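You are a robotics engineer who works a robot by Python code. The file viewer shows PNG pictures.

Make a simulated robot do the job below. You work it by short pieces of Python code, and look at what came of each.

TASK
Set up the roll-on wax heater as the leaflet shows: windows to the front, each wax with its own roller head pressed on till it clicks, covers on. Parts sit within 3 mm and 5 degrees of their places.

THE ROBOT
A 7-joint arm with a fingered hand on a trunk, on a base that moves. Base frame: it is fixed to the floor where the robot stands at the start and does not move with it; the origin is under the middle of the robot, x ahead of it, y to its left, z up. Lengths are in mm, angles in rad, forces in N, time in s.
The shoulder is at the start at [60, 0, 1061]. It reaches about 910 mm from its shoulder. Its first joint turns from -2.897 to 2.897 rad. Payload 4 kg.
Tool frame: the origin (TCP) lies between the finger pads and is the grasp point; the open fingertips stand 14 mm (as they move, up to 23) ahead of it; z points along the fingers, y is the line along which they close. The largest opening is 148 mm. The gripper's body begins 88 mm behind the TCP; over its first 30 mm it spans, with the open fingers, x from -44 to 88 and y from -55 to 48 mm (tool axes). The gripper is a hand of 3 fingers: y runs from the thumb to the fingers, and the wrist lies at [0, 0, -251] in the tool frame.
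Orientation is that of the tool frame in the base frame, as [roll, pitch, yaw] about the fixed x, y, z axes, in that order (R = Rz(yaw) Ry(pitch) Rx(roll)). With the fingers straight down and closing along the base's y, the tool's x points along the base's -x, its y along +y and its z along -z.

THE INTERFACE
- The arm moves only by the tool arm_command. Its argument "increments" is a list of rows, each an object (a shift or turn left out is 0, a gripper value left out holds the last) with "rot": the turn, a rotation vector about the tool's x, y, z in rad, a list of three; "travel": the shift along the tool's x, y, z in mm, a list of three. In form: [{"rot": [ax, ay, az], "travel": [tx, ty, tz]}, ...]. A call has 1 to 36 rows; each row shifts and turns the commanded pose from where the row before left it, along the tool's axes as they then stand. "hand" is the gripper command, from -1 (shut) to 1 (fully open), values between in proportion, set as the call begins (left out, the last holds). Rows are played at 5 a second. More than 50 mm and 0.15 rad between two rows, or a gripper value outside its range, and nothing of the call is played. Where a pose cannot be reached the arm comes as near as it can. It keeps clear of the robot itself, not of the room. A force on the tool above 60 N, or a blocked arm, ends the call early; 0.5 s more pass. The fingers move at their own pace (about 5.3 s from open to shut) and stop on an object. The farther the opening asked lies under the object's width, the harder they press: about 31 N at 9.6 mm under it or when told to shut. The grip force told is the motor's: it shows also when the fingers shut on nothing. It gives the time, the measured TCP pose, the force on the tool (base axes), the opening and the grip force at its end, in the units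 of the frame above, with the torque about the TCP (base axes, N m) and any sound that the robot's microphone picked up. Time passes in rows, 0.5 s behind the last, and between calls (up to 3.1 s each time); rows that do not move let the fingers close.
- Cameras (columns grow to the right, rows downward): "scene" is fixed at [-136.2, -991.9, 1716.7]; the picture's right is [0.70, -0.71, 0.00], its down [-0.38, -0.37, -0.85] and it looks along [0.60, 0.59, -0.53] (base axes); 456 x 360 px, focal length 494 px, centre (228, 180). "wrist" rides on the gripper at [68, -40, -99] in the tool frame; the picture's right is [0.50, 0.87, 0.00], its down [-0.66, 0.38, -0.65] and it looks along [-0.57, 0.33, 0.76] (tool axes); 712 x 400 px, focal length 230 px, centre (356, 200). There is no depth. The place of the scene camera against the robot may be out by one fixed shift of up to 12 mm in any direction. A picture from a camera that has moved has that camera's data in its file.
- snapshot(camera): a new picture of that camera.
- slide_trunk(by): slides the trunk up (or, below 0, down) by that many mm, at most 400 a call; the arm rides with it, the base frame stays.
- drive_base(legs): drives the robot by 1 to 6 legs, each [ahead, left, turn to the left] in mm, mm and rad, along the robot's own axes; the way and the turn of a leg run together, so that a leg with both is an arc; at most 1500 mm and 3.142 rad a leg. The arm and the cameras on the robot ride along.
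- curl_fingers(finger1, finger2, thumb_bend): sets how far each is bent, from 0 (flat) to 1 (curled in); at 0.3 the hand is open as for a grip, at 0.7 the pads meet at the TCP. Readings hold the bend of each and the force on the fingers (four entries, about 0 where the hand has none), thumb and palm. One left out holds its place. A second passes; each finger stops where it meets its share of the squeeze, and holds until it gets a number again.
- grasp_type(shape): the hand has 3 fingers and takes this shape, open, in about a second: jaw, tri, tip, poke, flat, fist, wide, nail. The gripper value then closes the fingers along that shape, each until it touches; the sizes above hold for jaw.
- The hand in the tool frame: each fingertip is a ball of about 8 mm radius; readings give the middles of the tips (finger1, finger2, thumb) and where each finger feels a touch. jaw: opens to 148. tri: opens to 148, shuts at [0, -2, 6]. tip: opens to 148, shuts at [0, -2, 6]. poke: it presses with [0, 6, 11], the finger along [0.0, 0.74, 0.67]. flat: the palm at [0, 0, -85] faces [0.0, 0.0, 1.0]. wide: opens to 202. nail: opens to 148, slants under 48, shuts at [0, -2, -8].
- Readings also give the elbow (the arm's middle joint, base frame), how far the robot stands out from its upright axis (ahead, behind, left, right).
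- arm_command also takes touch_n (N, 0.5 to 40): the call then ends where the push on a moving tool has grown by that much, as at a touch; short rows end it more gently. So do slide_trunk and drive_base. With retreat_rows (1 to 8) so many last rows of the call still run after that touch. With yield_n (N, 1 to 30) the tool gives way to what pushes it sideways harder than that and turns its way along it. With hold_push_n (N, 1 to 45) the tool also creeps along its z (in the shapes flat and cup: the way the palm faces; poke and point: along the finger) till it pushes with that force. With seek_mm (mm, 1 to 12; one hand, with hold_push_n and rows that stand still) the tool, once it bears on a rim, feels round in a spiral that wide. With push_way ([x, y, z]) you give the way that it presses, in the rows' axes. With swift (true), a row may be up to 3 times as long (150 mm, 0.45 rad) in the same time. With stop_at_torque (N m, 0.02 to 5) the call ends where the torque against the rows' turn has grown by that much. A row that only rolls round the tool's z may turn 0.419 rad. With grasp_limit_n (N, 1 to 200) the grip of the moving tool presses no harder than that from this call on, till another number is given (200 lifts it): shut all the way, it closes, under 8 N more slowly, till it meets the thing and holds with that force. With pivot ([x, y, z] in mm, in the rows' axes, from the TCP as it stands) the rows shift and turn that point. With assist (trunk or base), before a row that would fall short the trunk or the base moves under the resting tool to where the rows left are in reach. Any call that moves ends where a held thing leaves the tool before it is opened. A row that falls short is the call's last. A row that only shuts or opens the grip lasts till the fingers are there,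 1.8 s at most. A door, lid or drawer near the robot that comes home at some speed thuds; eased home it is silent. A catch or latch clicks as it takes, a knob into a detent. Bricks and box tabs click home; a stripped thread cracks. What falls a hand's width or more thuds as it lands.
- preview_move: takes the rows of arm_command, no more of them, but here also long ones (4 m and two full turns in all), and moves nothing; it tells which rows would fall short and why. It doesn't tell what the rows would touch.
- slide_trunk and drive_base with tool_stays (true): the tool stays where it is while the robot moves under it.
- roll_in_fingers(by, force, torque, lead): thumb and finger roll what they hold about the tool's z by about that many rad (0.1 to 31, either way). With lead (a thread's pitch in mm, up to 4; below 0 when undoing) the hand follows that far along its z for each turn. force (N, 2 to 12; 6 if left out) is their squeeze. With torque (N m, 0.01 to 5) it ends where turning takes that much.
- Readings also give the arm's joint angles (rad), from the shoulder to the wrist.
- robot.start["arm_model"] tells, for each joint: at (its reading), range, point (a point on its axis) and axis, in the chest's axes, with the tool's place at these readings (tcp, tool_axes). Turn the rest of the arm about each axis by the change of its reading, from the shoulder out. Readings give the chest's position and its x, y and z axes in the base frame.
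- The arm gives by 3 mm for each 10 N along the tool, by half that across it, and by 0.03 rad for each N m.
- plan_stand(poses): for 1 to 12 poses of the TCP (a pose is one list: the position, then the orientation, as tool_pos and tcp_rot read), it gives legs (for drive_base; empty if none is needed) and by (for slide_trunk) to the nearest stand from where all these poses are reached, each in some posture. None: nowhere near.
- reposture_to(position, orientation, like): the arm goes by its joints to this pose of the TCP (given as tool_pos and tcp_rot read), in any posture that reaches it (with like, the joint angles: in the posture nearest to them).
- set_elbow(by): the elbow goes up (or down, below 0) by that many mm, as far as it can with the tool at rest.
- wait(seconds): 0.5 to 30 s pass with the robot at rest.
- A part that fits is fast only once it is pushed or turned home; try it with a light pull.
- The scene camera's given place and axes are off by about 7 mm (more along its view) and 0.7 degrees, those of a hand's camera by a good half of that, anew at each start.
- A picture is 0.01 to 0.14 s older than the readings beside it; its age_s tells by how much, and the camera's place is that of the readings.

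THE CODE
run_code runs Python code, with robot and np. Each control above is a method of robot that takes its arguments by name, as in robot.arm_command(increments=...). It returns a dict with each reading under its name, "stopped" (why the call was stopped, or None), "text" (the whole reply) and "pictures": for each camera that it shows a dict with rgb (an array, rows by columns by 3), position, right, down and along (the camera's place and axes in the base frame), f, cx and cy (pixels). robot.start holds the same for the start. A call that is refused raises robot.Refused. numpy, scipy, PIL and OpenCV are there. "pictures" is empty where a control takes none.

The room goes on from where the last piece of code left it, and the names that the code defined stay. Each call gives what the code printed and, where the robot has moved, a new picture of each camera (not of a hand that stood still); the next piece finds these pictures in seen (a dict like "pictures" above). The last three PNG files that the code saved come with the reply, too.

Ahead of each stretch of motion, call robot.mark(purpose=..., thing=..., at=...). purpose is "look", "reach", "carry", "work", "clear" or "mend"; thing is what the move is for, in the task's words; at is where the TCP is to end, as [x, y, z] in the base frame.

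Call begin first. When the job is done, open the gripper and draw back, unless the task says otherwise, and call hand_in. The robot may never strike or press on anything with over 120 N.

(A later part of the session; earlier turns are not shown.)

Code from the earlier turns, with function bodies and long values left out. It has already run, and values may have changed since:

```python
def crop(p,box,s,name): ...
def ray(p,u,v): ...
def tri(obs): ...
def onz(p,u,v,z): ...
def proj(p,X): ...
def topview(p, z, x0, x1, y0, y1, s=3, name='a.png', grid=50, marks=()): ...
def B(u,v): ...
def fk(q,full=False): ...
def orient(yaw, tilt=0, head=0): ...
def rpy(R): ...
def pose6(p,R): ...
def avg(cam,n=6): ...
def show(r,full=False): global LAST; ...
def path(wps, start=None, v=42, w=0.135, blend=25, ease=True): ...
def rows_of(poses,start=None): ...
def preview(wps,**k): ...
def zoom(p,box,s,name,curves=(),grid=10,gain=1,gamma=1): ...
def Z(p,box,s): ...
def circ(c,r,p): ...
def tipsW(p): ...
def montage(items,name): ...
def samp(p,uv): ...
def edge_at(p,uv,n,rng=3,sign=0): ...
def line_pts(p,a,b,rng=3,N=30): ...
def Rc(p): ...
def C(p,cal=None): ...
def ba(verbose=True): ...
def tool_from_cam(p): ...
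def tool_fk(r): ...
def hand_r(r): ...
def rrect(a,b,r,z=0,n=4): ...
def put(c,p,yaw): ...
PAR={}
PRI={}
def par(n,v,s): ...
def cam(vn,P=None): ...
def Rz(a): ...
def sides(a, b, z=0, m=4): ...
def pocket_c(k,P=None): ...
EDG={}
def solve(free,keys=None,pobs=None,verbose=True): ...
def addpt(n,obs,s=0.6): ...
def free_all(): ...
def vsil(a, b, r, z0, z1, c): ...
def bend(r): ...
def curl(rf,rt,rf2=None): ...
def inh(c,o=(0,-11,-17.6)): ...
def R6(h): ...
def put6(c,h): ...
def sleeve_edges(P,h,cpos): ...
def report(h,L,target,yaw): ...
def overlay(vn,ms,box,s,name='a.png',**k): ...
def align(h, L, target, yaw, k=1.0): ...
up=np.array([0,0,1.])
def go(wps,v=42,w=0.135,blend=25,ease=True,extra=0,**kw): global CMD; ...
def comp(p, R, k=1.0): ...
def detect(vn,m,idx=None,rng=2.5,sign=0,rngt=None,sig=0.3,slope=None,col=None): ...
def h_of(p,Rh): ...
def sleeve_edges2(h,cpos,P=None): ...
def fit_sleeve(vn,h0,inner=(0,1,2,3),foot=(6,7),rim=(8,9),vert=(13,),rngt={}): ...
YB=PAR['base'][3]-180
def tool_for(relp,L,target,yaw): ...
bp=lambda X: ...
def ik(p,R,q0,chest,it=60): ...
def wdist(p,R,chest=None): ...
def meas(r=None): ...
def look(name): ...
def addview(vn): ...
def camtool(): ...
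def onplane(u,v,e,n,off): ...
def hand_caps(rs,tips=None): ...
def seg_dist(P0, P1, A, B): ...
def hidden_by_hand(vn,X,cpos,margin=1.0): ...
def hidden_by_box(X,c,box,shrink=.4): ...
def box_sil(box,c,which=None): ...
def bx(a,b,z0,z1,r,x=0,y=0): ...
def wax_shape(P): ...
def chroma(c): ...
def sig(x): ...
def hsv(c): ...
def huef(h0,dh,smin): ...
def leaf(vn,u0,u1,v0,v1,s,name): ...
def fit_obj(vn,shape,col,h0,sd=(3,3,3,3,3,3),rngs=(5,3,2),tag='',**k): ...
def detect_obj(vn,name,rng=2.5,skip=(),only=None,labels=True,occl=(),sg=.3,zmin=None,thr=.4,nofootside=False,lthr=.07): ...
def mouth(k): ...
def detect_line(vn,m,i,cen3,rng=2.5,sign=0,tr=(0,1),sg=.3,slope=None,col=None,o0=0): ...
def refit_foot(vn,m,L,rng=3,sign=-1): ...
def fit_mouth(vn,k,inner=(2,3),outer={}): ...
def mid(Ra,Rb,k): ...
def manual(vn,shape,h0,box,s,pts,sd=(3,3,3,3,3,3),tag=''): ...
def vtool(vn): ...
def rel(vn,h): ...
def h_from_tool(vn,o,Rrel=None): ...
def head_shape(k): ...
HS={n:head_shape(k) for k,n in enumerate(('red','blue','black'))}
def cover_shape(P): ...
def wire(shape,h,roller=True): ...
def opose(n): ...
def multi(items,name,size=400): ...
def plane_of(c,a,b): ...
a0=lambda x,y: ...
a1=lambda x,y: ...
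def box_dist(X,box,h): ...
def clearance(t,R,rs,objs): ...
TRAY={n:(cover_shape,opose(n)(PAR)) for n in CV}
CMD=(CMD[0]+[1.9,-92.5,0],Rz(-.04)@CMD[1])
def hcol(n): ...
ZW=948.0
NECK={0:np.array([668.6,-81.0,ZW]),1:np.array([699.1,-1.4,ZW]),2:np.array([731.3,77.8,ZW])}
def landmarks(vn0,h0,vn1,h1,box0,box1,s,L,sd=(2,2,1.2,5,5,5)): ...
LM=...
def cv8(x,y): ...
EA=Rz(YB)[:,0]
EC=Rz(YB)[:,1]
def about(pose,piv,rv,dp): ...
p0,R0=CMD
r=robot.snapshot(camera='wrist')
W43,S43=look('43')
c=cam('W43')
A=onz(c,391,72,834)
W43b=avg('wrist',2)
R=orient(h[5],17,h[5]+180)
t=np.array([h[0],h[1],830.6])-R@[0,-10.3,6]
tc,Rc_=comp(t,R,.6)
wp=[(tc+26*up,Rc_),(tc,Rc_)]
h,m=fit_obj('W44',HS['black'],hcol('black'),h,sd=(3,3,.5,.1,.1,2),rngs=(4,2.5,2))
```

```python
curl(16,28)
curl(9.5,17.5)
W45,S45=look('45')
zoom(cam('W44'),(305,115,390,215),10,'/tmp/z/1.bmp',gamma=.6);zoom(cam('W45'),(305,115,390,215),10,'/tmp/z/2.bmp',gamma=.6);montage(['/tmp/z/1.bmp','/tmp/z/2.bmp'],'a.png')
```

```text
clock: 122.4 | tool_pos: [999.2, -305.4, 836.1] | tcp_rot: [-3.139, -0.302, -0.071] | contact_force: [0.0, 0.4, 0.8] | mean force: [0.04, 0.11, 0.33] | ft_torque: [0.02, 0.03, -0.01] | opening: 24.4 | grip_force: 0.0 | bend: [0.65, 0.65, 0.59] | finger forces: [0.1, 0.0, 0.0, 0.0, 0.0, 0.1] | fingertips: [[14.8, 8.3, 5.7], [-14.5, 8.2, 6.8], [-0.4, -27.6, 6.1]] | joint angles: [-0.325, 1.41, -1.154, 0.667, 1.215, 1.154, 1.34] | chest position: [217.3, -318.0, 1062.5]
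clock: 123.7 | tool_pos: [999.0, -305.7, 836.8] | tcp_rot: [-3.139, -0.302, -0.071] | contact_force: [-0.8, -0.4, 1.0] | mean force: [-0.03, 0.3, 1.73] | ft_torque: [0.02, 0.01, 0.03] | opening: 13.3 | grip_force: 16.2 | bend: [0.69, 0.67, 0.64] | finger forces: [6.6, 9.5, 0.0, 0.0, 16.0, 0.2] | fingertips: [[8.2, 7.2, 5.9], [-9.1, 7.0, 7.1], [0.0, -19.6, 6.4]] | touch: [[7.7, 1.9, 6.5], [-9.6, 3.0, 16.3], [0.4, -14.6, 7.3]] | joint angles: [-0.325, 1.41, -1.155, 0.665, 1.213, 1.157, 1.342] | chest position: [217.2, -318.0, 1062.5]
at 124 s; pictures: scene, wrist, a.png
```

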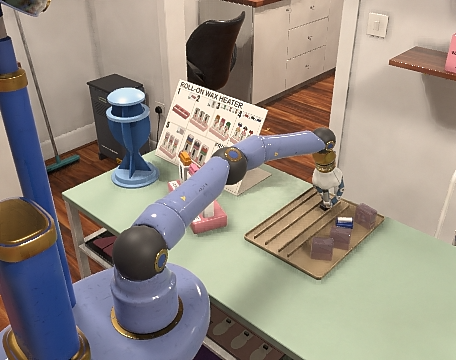

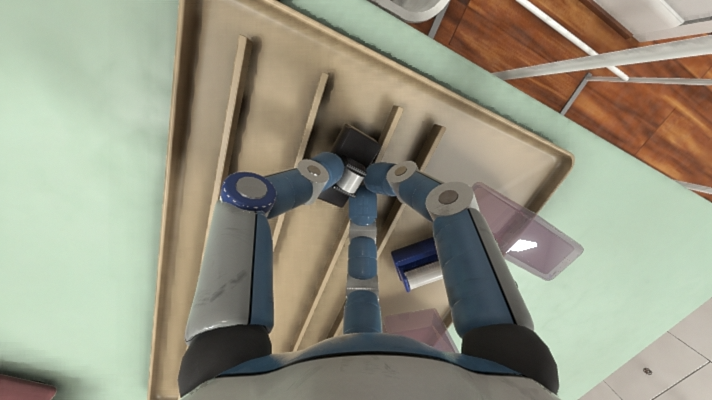

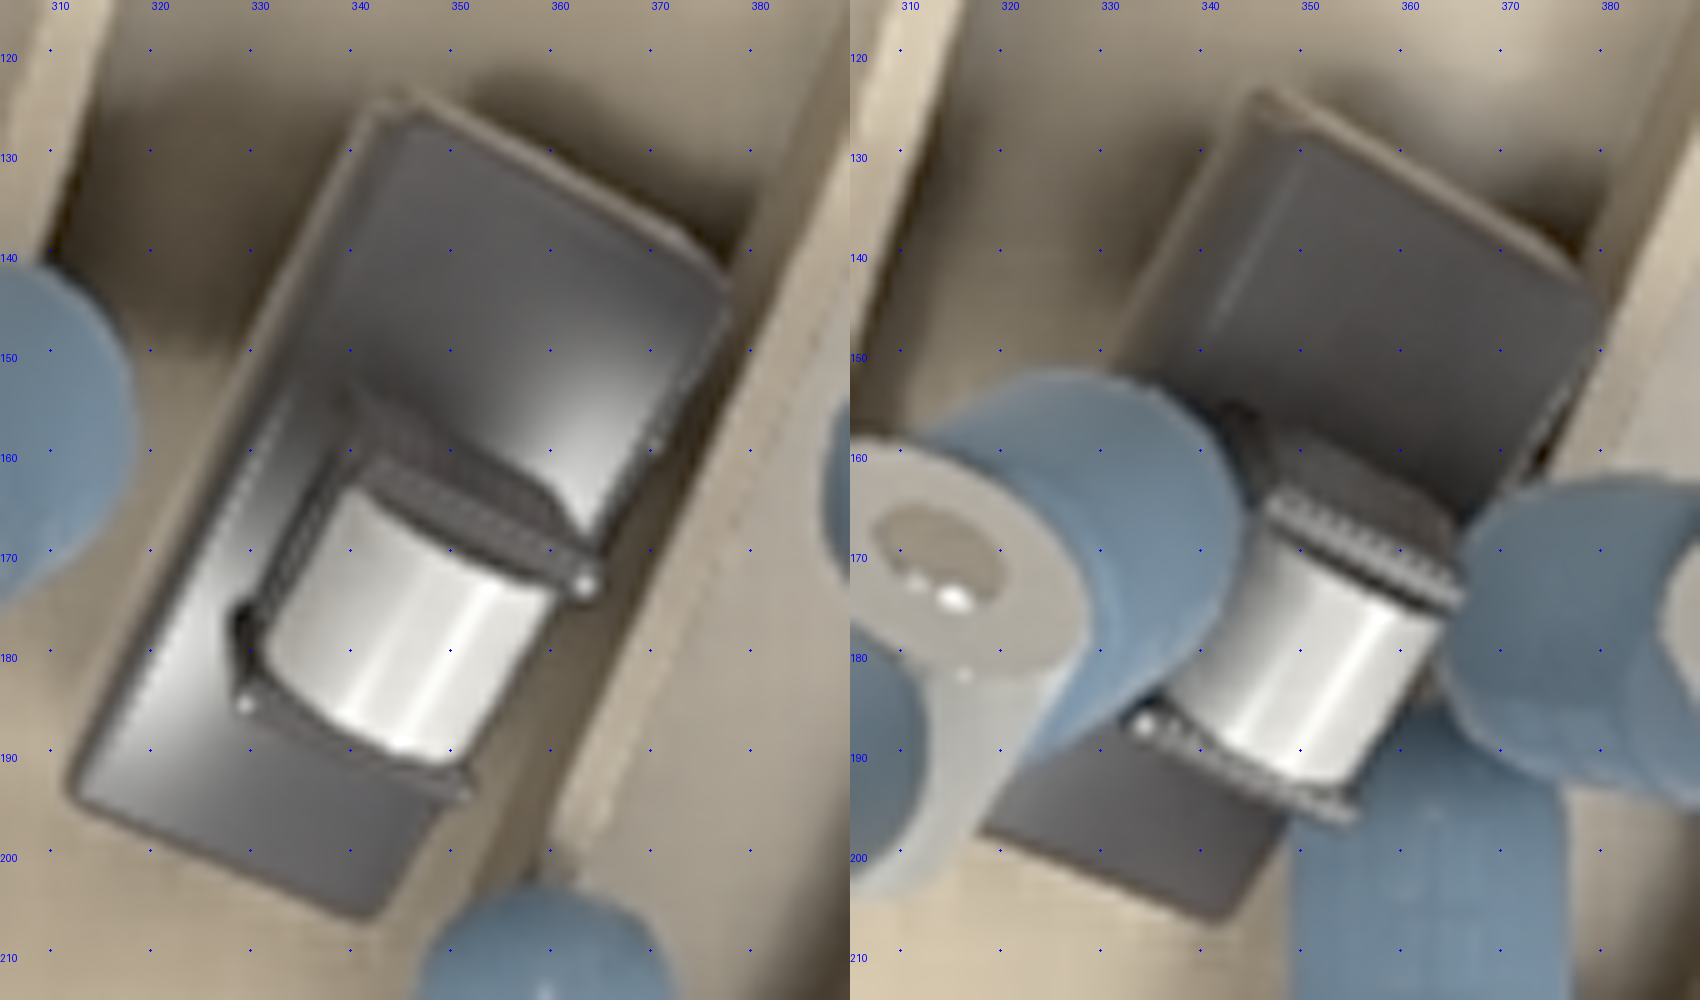

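```python
LMB=[(0,(378,98),(400,88)),(12.5,(731,303),(758,318)),(12.5,(368,922),(372,926)),(28,(246,705),(294,724)),(28,(464,794),(497,816)),(28,(584,585),(618,600)),(24,(348,486),(410,528)),(26,(556,592),(594,620)),(26,(452,763),(492,779))]
h=landmarks('W44',PAR['h_W44'],'W45',PAR['h_W44'],(305,115),(305,115),10,LMB,sd=(3,3,1,6,6,6));print('roll,pitch',Rz(h[5]).T[:2,:2]@h[3:5])
RL=rel('W45',h);t,R=tool_for(RL,0,NECK[1],YB)
p0=CMD[0]
wp=[(p0+[-6,0,50],CMD[1]),(t+[75,-60,42],mid(CMD[1],R,.85)),(t+42*up,R),(t+20*up,R)]
preview(wp+[(t,R)])
robot.mark(purpose='carry',thing='black roller head',at=t.tolist())
go(wp,blend=25)
W46,S46=look('46')
zoom(cam('W44'),(305,115,390,215),10,'/tmp/z/1.bmp',gamma=.6);zoom(cam('W46'),(305,115,390,215),10,'/tmp/z/2.bmp',gamma=.6);montage(['/tmp/z/1.bmp','/tmp/z/2.bmp'],'a.png')
def stack(N,yaw=YB): return [put(rrect(50,24,3,0),N,yaw),put(rrect(51.2,25,3,-20),N,yaw),put(rrect(59.5,33.4,5,-20.6),N,yaw)]
zoom(cam('W46'),(295,90,400,220),8,'b.png',stack(NECK[1]),grid=20)
```

```text
h_W45 [1001.54 -296.57  807.21    5.88   -1.65 -185.66] +- [0.35 0.35 0.73 0.84 0.9  0.5 ]
bad: [(('W45', 'pt', 5), 1.07), (('W45', 'pt', 6), 1.59)]
roll,pitch [-6.01   1.067]
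15 rows
every row is in reach
fingertips at the last pose, as now bent (base frame): [[714.0, 3.0, 976.0], [710.0, -12.0, 970.0], [687.0, 5.0, 971.0]]
clock: 127.0 | tool_pos: [703.0, -4.1, 999.2] | tcp_rot: [3.036, -0.282, 1.257] | contact_force: [0.5, 1.1, -0.6] | ft_torque: [-0.01, -0.04, -0.01] | opening: 13.3 | grip_force: 11.6 | bend: [0.69, 0.68, 0.64] | finger forces: [5.7, 5.9, 0.1, 0.0, 11.3, 0.0] | fingertips: [[8.2, 7.2, 5.9], [-8.9, 7.1, 6.1], [0.1, -20.5, 6.4]] | touch: [[8.8, 1.7, 5.8], [-9.2, 2.0, 6.5], [0.6, -14.3, 7.2]] | joint angles: [-1.417, 0.675, -1.196, 1.696, 0.916, 1.049, 0.29] | joints allow a turn about the tool's z of: [2.793, -3.665] | chest position: [217.2, -317.9, 1062.9]
  rows 14 at [702.97   -3.532 998.71 ] err [-1.277  1.542 -0.154] [ 0.17 -0.03  0.01]
at 127 s; pictures: scene, wrist, a.png, b.png
```

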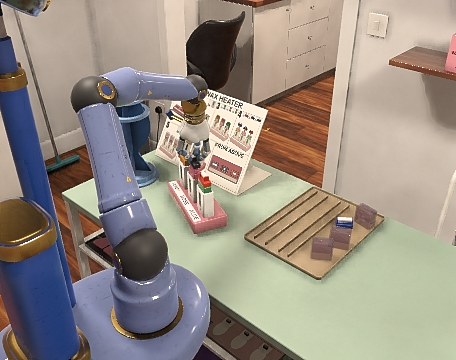

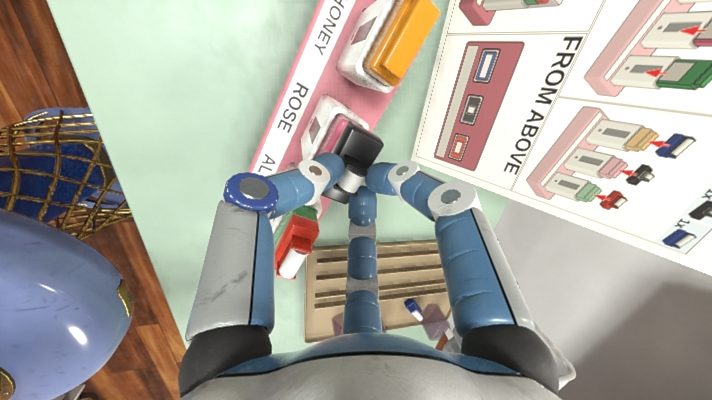

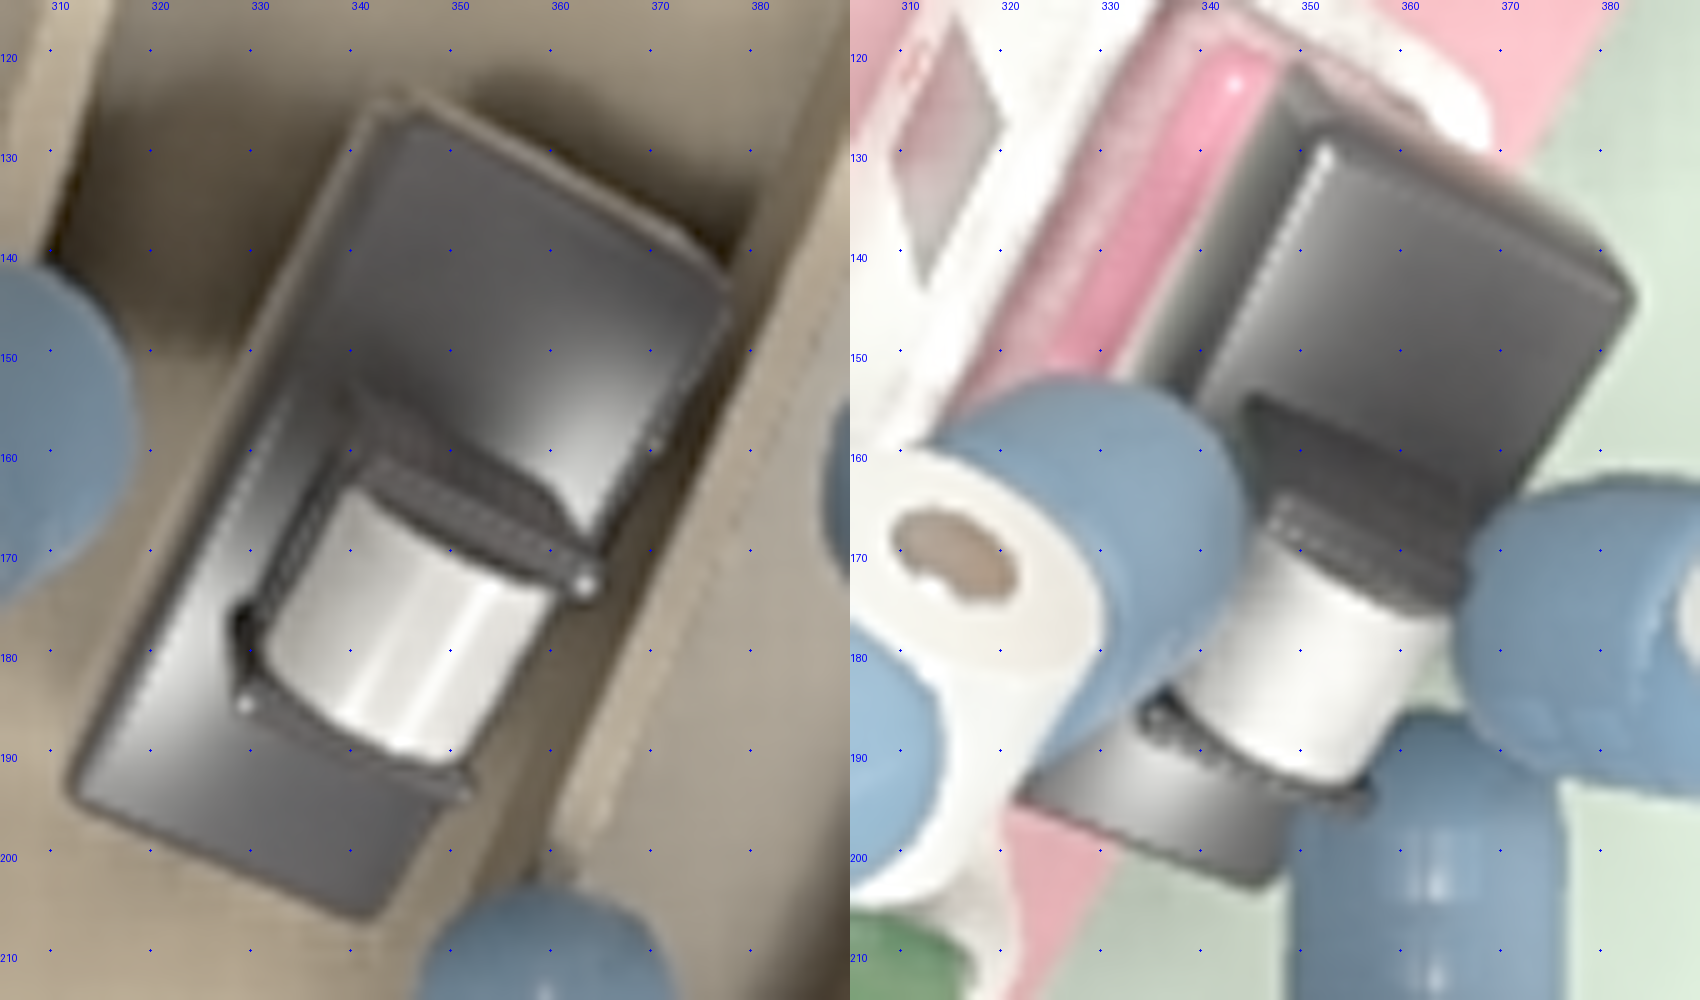

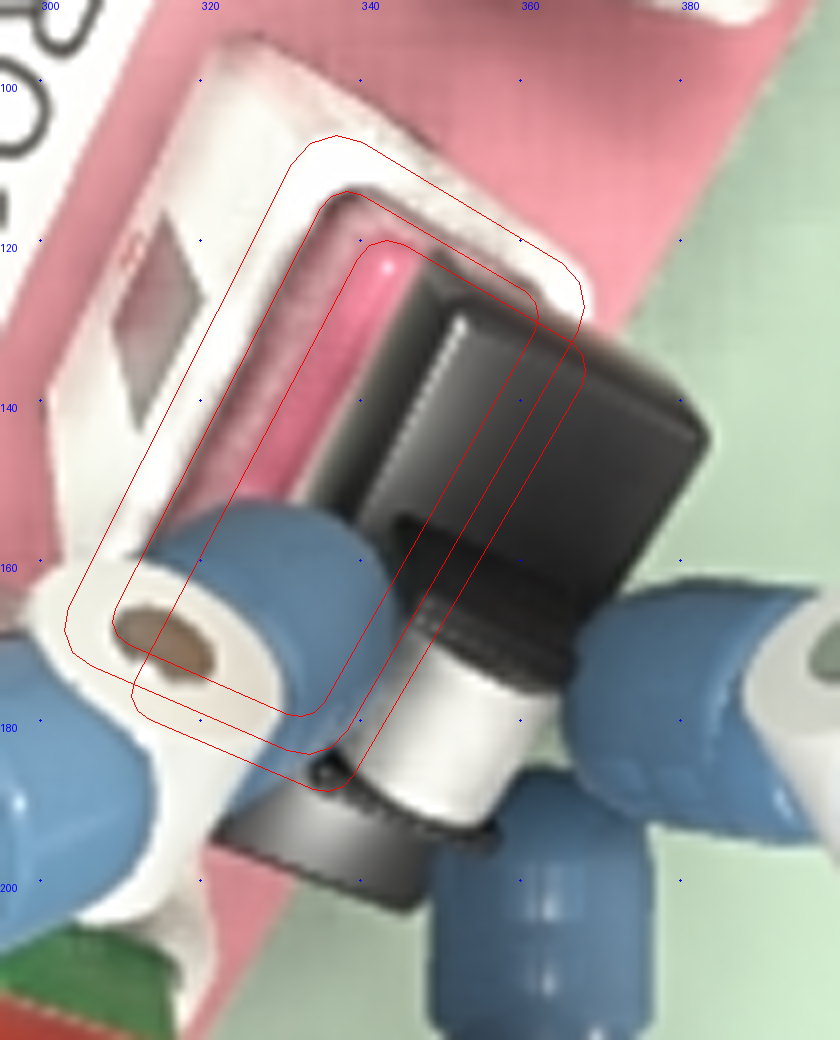

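```python
def local(vn0,h0,box0,s,z,a_): return R6(h0).T@(onz(*Z(cam(vn0),box0,s)(*a_),h0[2]+z)-h0[:3])
XR=[local('W32',PAR['h_W32'],(310,112),10,l[0],l[1]) for l in LM];print(np.array(XR))
XB=[local('W44',PAR['h_W44'],(305,115),10,l[0],l[1]) for l in LMB];print(np.array(XB))
def pnp(vn,h1,box,s,L,sd=(4,4,1.2,8,8,8)):
    n='h_'+vn;par(n,h1,sd)
    solve([n],[],[(vn,lambda P,Xl=np.array(X):put6(Xl,P[n]),np.array(q)/s+box[:2],.5) for X,q in L]);h=PAR[n]
    print('roll,pitch',Rz(h[5]).T[:2,:2]@h[3:5],'in tool',rel(vn,h)[0]);return h
dx=np.array([(PAR['hw'][0]-PAR['hw'][2])/2,0,0])
L46=[(XR[0],(446,63)),(XR[1],(742,226)),(XR[2],(476,153)),(XR[3],(788,300)),(XB[2],(410,890)),(XR[4]+dx,(403,393)),(XB[3],(300,730)),(XB[4],(518,805)),(XB[6],(408,526)),(XB[7],(602,622)),(XB[8],(502,778))]
h=pnp('W46',h_from_tool('W46',*RL),(305,115),10,L46)
PAR['m1'][:]=[*NECK[1][:2],928,YB];PRI['m1']=(PAR['m1'].copy(),np.array([2,2,.3,.7]))
M=fit_mouth('W46',1,inner=(2,),outer={5:(.97,1.07)});detect_line('W46','m1',3,M[:3],3,1,tr=(0,.75));solve(['m1'],[q for q in EDG if q[1]=='m1'],[]);M=PAR['m1'].copy()
NK=np.array([*M[:2],ZW]);report(h,0,NK,M[3])
zoom(cam('W46'),(295,90,400,220),8,'b.png',stack(NK,M[3])+wire(HS['black'],h),grid=20,gamma=.7)
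```

```text
[[-23.865 -10.738  -0.024]
 [-23.687  10.537  -0.019]
 [-22.798  -9.816  12.977]
 [-22.785  11.558  11.982]
 [-14.937  -7.126  13.485]
 [-14.709  -6.872  27.985]
 [-13.41    7.642  27.99 ]
 [ 15.33   -7.291  28.012]
 [ 14.781   7.307  28.015]
 [-11.861  -6.821  25.987]
 [-11.294   6.056  25.991]]
[[-23.05  -11.416  -0.033]
 [-23.246  11.347  12.46 ]
 [ 23.759  10.302  12.535]
 [  7.554  -7.307  28.014]
 [  7.273   6.641  28.01 ]
 [ -7.068   6.791  27.987]
 [ -5.471  -6.991  23.993]
 [ -5.535   6.187  25.99 ]
 [  6.485   5.711  26.009]]
h_W46 [ 700.19    2.74  968.63    5.33   -4.28 -108.45] +- [0.32 0.29 0.61 0.69 0.71 0.45]
bad: [(('W46', 'pt', 8), 0.84)]
roll,pitch [2.371 6.405] in tool [-3.439 -7.723 29.675]
m1 [ 699.92   -0.21  928.   -111.37] +- [0.31 0.19 0.3  0.61]
bad: []
m1 [ 699.42   -0.01  928.09 -111.95] +- [0.18 0.17 0.3  0.44]
bad: []
foot [700.195   2.737 968.625] off target (along, across, up) [-2.837 -0.303 20.625] tilt [ 5.325 -4.275] yaw off 3.499114242799976
at 127 s; pictures: b.png
```

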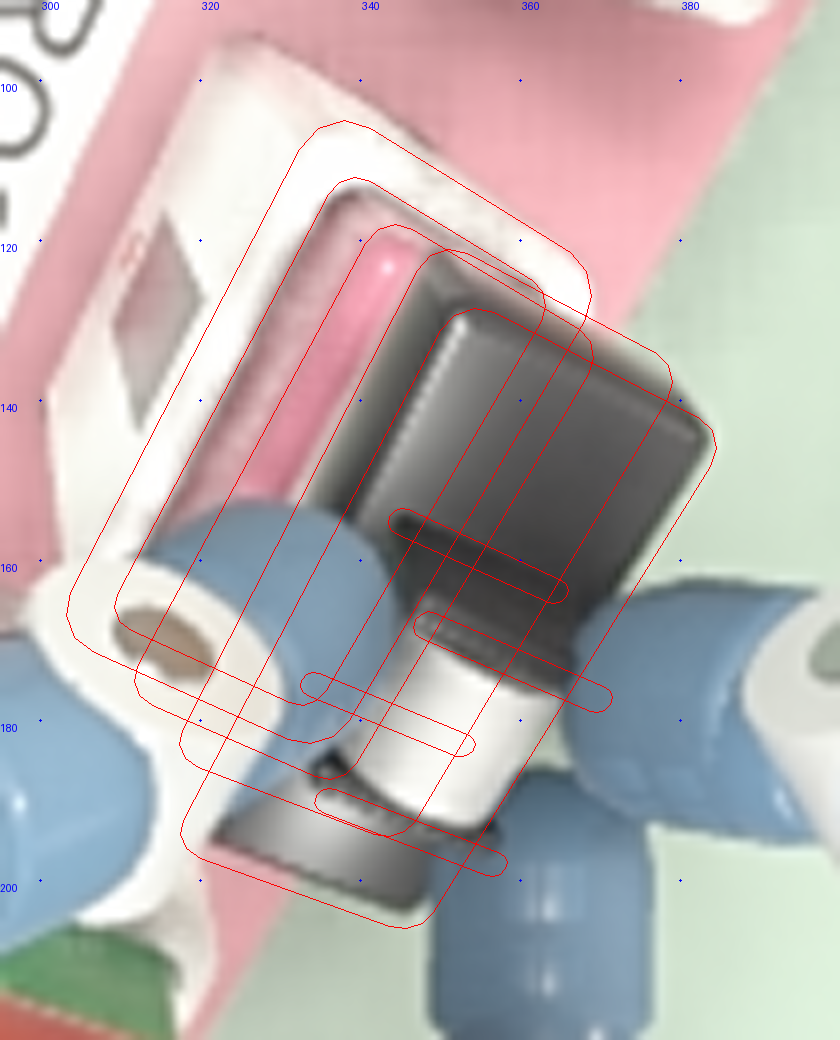

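```python
NK=NK+.6*EA
p,R=align(h,0,NK,-111.6,0.95);RL=rel('W46',h)
r=go([(p+11.8*up,R)],v=5,w=.04,blend=0)
W47,S47=look('47')
h=h_from_tool('W47',*RL)
zoom(cam('W46'),(305,115,390,215),10,'/tmp/z/1.bmp',gamma=.6);zoom(cam('W47'),(305,115,390,215),10,'/tmp/z/2.bmp',gamma=.6);montage(['/tmp/z/1.bmp','/tmp/z/2.bmp'],'a.png')
zoom(cam('W47'),(300,95,390,165),14,'b.png',stack(NK,-111.6)+wire(HS['black'],h)[:1],grid=20);report(h,0,NK,-111.6)
zoom(cam('W47'),(300,95,390,165),14,'c.png',grid=20)
```

```text
clock: 128.5 | tool_pos: [704.8, -4.8, 990.1] | tcp_rot: [3.076, -0.176, 1.201] | contact_force: [1.1, 0.2, 1.3] | ft_torque: [0.03, -0.04, 0.04] | opening: 13.4 | grip_force: 10.6 | bend: [0.69, 0.68, 0.63] | finger forces: [5.7, 5.5, 0.1, 0.0, 10.4, 0.0] | fingertips: [[8.1, 6.5, 5.9], [-9.6, 4.7, 5.9], [0.0, -20.9, 6.6]] | touch: [[8.6, 0.2, 6.7], [-9.5, 0.6, 6.5], [0.3, -16.0, 6.0]] | joint angles: [-1.37, 0.756, -1.187, 1.588, 0.864, 1.166, 0.401] | joints allow a turn about the tool's z of: [2.793, -3.84] | chest position: [217.1, -317.9, 1062.9]
  rows 5 at [704.345  -5.267 990.468] err [-0.784  0.749  0.222] [ 0.21 -0.1   0.34]
foot [699.632  -1.416 960.217] off target (along, across, up) [ 0.629  0.718 12.217] tilt [ 0.304 -0.285] yaw off 0.49403264756554677
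at 128 s; pictures: scene, wrist, a.png, b.png, c.png
```

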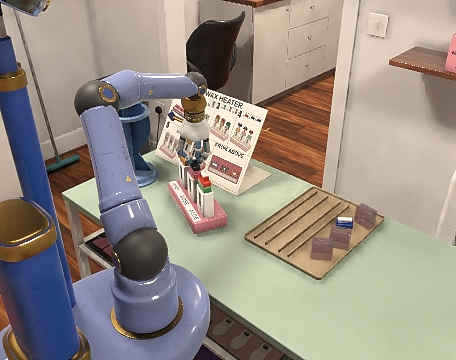

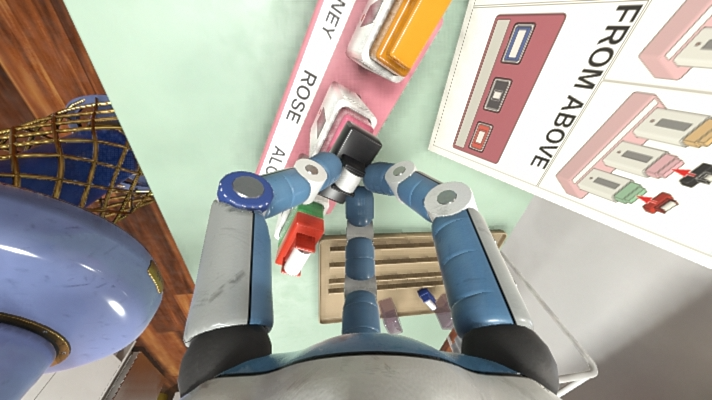

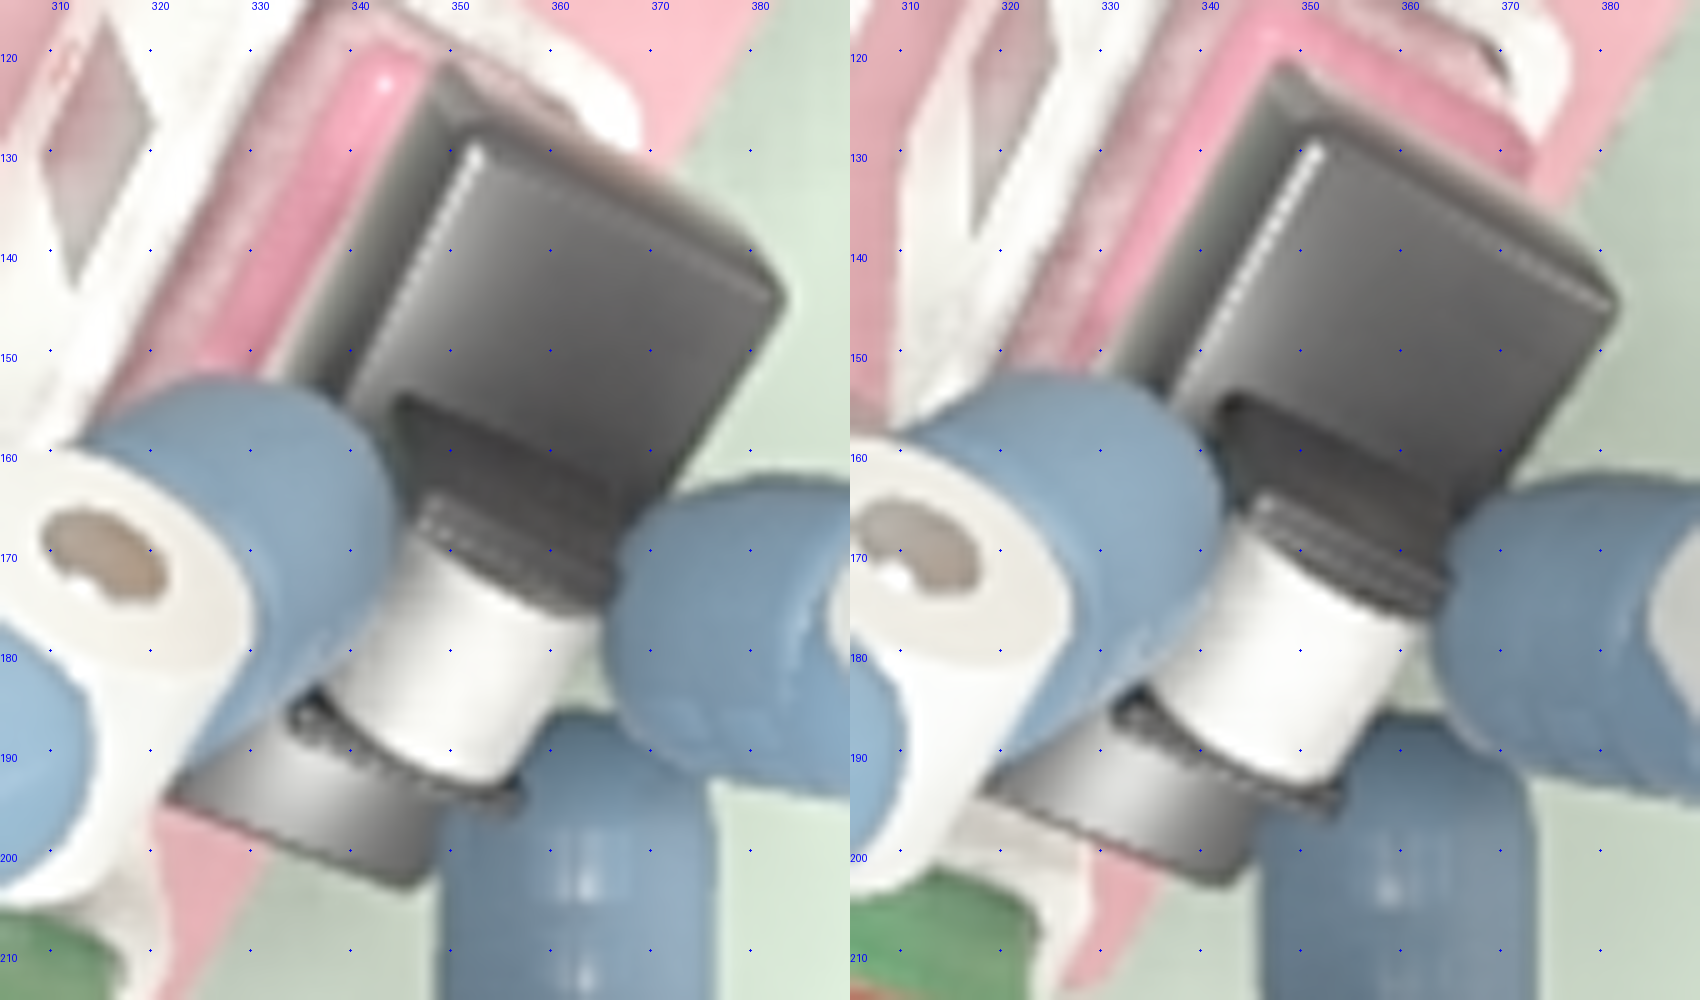

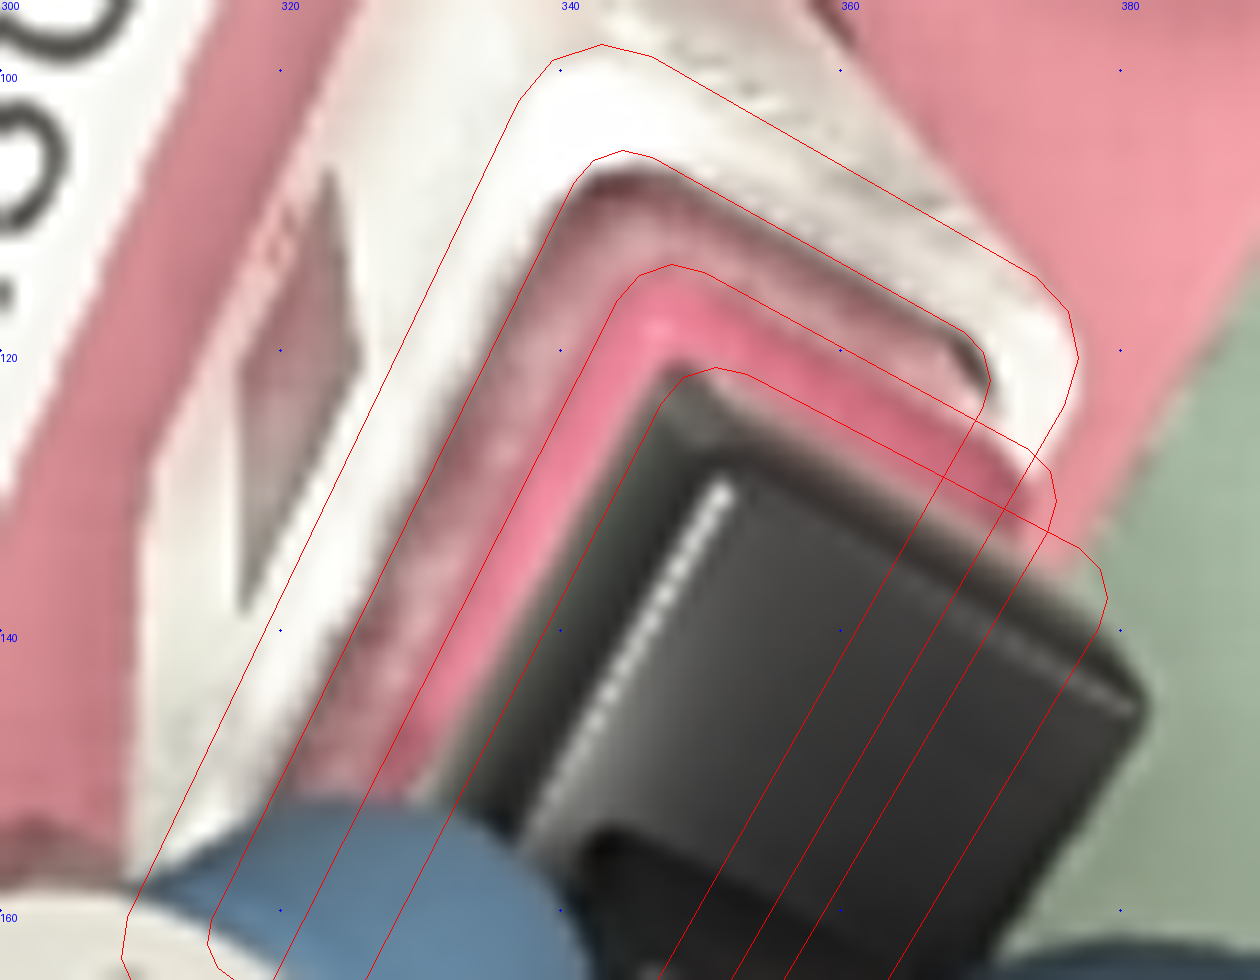

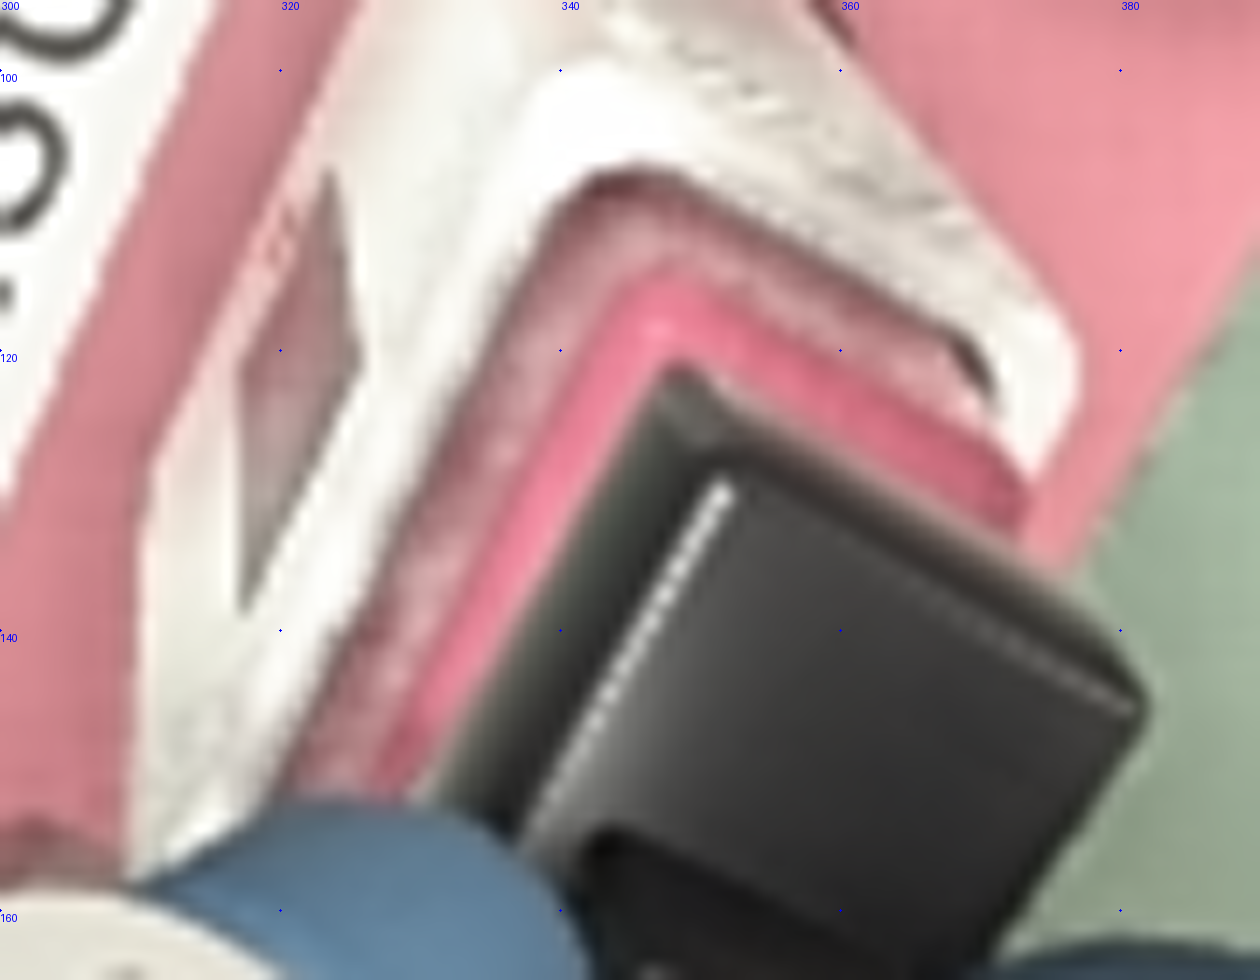

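```python
import inspect
print(CMD[0], EA, EC)
tgt=CMD[0]-0.4*EA-0.3*EC-7*up
robot.mark(purpose='work',thing='black roller head',at=[float(x) for x in tgt-8*up])
r=go([(CMD[0]-0.4*EA-0.3*EC-1.5*up,CMD[1]),(tgt,CMD[1])],v=1.5,blend=0,ease=False,extra=2)
print(r['text'])
look('48')
```

```text
[705.129  -6.016 990.245] [-0.364 -0.931  0.   ] [ 0.931 -0.364  0.   ]
clock: 130.3 | tool_pos: [704.4, -4.6, 982.2] | tcp_rot: [3.078, -0.177, 1.203] | contact_force: [0.5, 0.1, 1.3] | mean force: [0.45, -0.1, 1.41] | ft_torque: [0.04, -0.02, 0.03] | opening: 13.3 | grip_force: 9.4 | bend: [0.69, 0.68, 0.63] | finger forces: [4.7, 5.2, 0.0, 0.0, 9.1, 0.1] | fingertips: [[6.8, 5.1, 8.4], [-10.2, 3.3, 7.1], [-0.6, -22.8, 7.1]] | touch: [[8.0, -1.4, 7.0], [-9.0, -1.0, 6.7], [0.6, -17.0, 7.0]] | joint angles: [-1.368, 0.761, -1.176, 1.599, 0.873, 1.15, 0.394] | joints allow a turn about the tool's z of: [2.793, -3.84] | chest position: [217.2, -318.0, 1062.9]
  rows 7 at [704.108  -4.274 982.677] err [-0.888  1.26  -0.569] [ 0.3  -0.07  0.44]
clock: 130.3
tool_pos: [704.4, -4.6, 982.2]
tcp_rot: [3.078, -0.177, 1.203]
contact_force: [0.5, 0.1, 1.3]
mean force: [0.45, -0.1, 1.41]
ft_torque: [0.04, -0.02, 0.03]
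opening: 13.3
grip_force: 9.4
shape: fingers
bend: [0.69, 0.68, 0.63]
finger forces: [4.7, 5.2, 0.0, 0.0, 9.1, 0.1]
fingertips: [[6.8, 5.1, 8.4], [-10.2, 3.3, 7.1], [-0.6, -22.8, 7.1]]
touch: [[8.0, -1.4, 7.0], [-9.0, -1.0, 6.7], [0.6, -17.0, 7.0]]
joint angles: [-1.368, 0.761, -1.176, 1.599, 0.873, 1.15, 0.394]
elbow: [354.1, -86.1, 1297.1]
joints allow a turn about the tool's z of: [2.793, -3.84]
trunk travel left (down, up): [-497.0, 93.0]
robot x, y, heading: [218.1, -318.9, -0.003]
stands out: [528.0, 297.0, 403.0, 303.0]
chest position: [217.2, -318.0, 1062.9]
chest axes: [[1.0, -0.0001, 0.0], [0.0001, 1.0, -0.0001], [0.0, 0.0001, 1.0]]
at 130 s; pictures: scene, wrist
```

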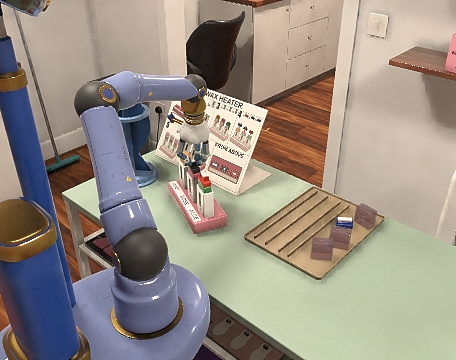

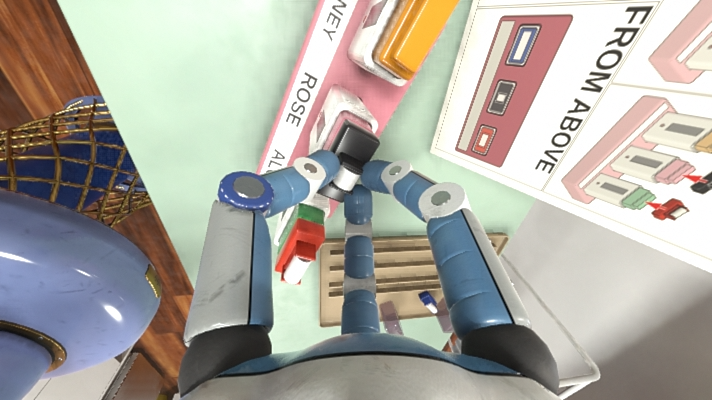

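```python
zoom(cam('W48'),(290,70,410,230),6,'a.png',gamma=0.7)
zoom(cam('W47'),(290,70,410,230),6,'b.png',gamma=0.7)
zoom(cam('S48'),(165,135,235,215),10,'c.png')
```

```text
at 130 s; pictures: a.png, b.png, c.png
```

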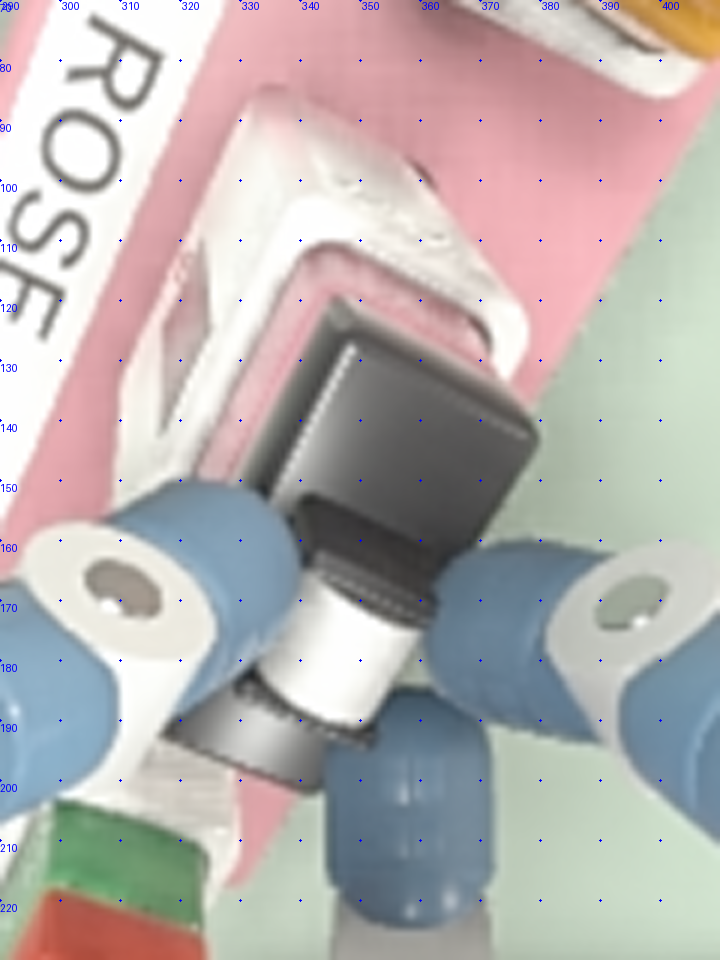

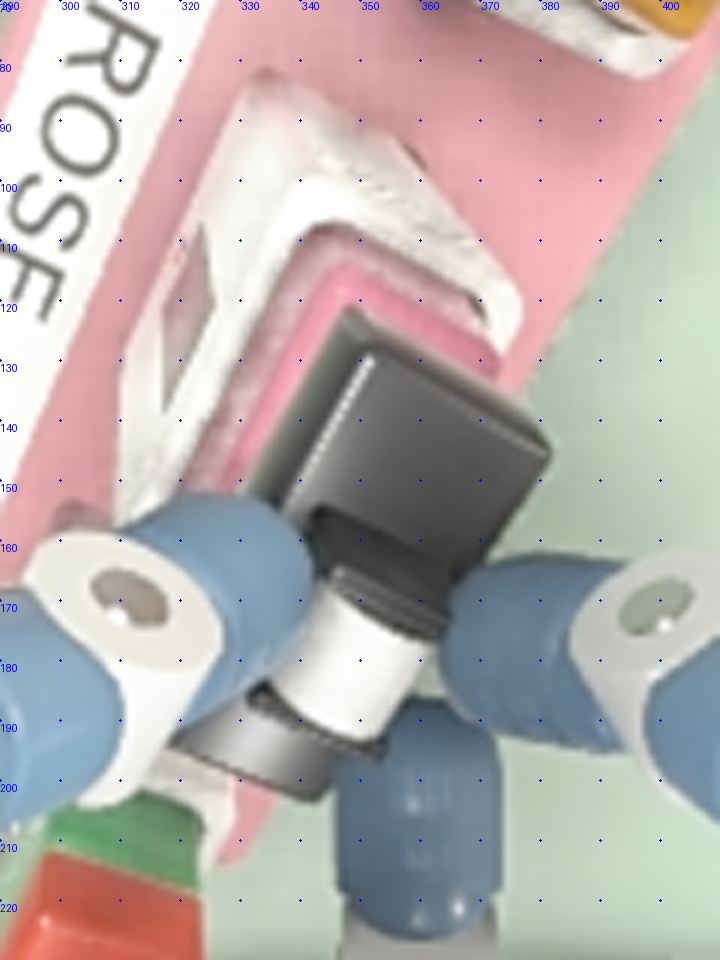

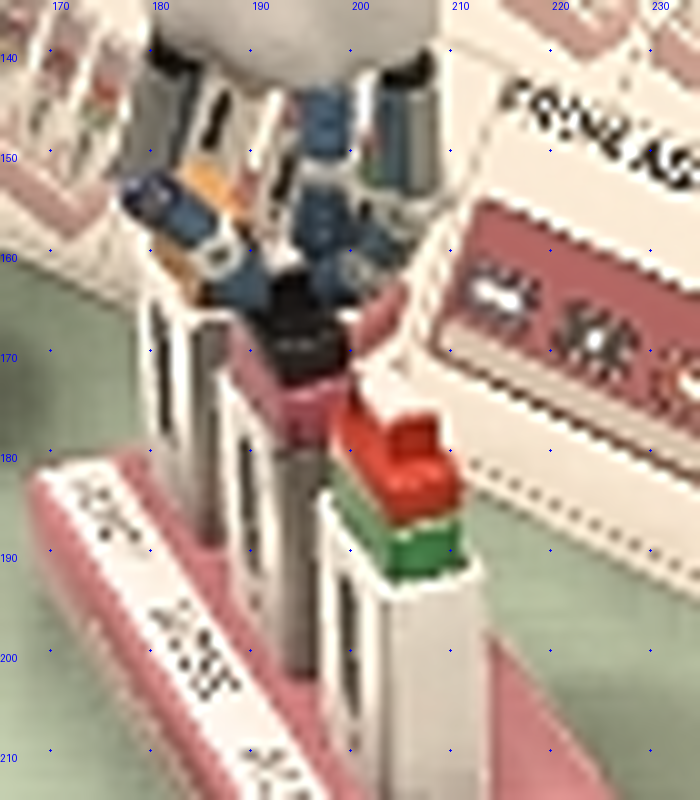

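```python
r=go([(CMD[0]-4.5*up,CMD[1])],v=1.5,blend=0,ease=False,extra=2)
print([l for l in r['text'].split('\n') if 'heard' in l or 'sound' in l], r['stopped'])
look('49')
zoom(cam('W49'),(290,70,410,230),6,'a.png',gamma=0.7)
zoom(cam('S49'),(165,135,235,215),10,'c.png')
```

```text
clock: 131.6 | tool_pos: [704.0, -3.0, 981.4] | tcp_rot: [3.078, -0.181, 1.201] | contact_force: [0.1, -1.2, 6.7] | mean force: [0.23, -0.58, 6.13] | ft_torque: [0.02, 0.04, -0.01] | opening: 13.3 | grip_force: 11.5 | bend: [0.68, 0.69, 0.64] | finger forces: [6.0, 6.4, 0.0, 0.0, 11.3, 0.0] | fingertips: [[9.0, 6.9, 6.2], [-8.2, 7.3, 6.6], [0.4, -19.8, 7.2]] | touch: [[8.9, 0.7, 5.9], [-7.8, 2.8, 6.9], [-0.7, -14.9, 7.0]] | joint angles: [-1.365, 0.763, -1.169, 1.602, 0.876, 1.145, 0.393] | joints allow a turn about the tool's z of: [2.793, -4.712] | chest position: [216.9, -318.2, 1062.9] | heard: snap
  rows 5 at [703.924  -3.789 981.169] err [-1.072  1.745  2.424] [ 0.45 -0.08  0.4 ]
['heard: snap'] None
at 132 s; pictures: scene, wrist, a.png, c.png
```

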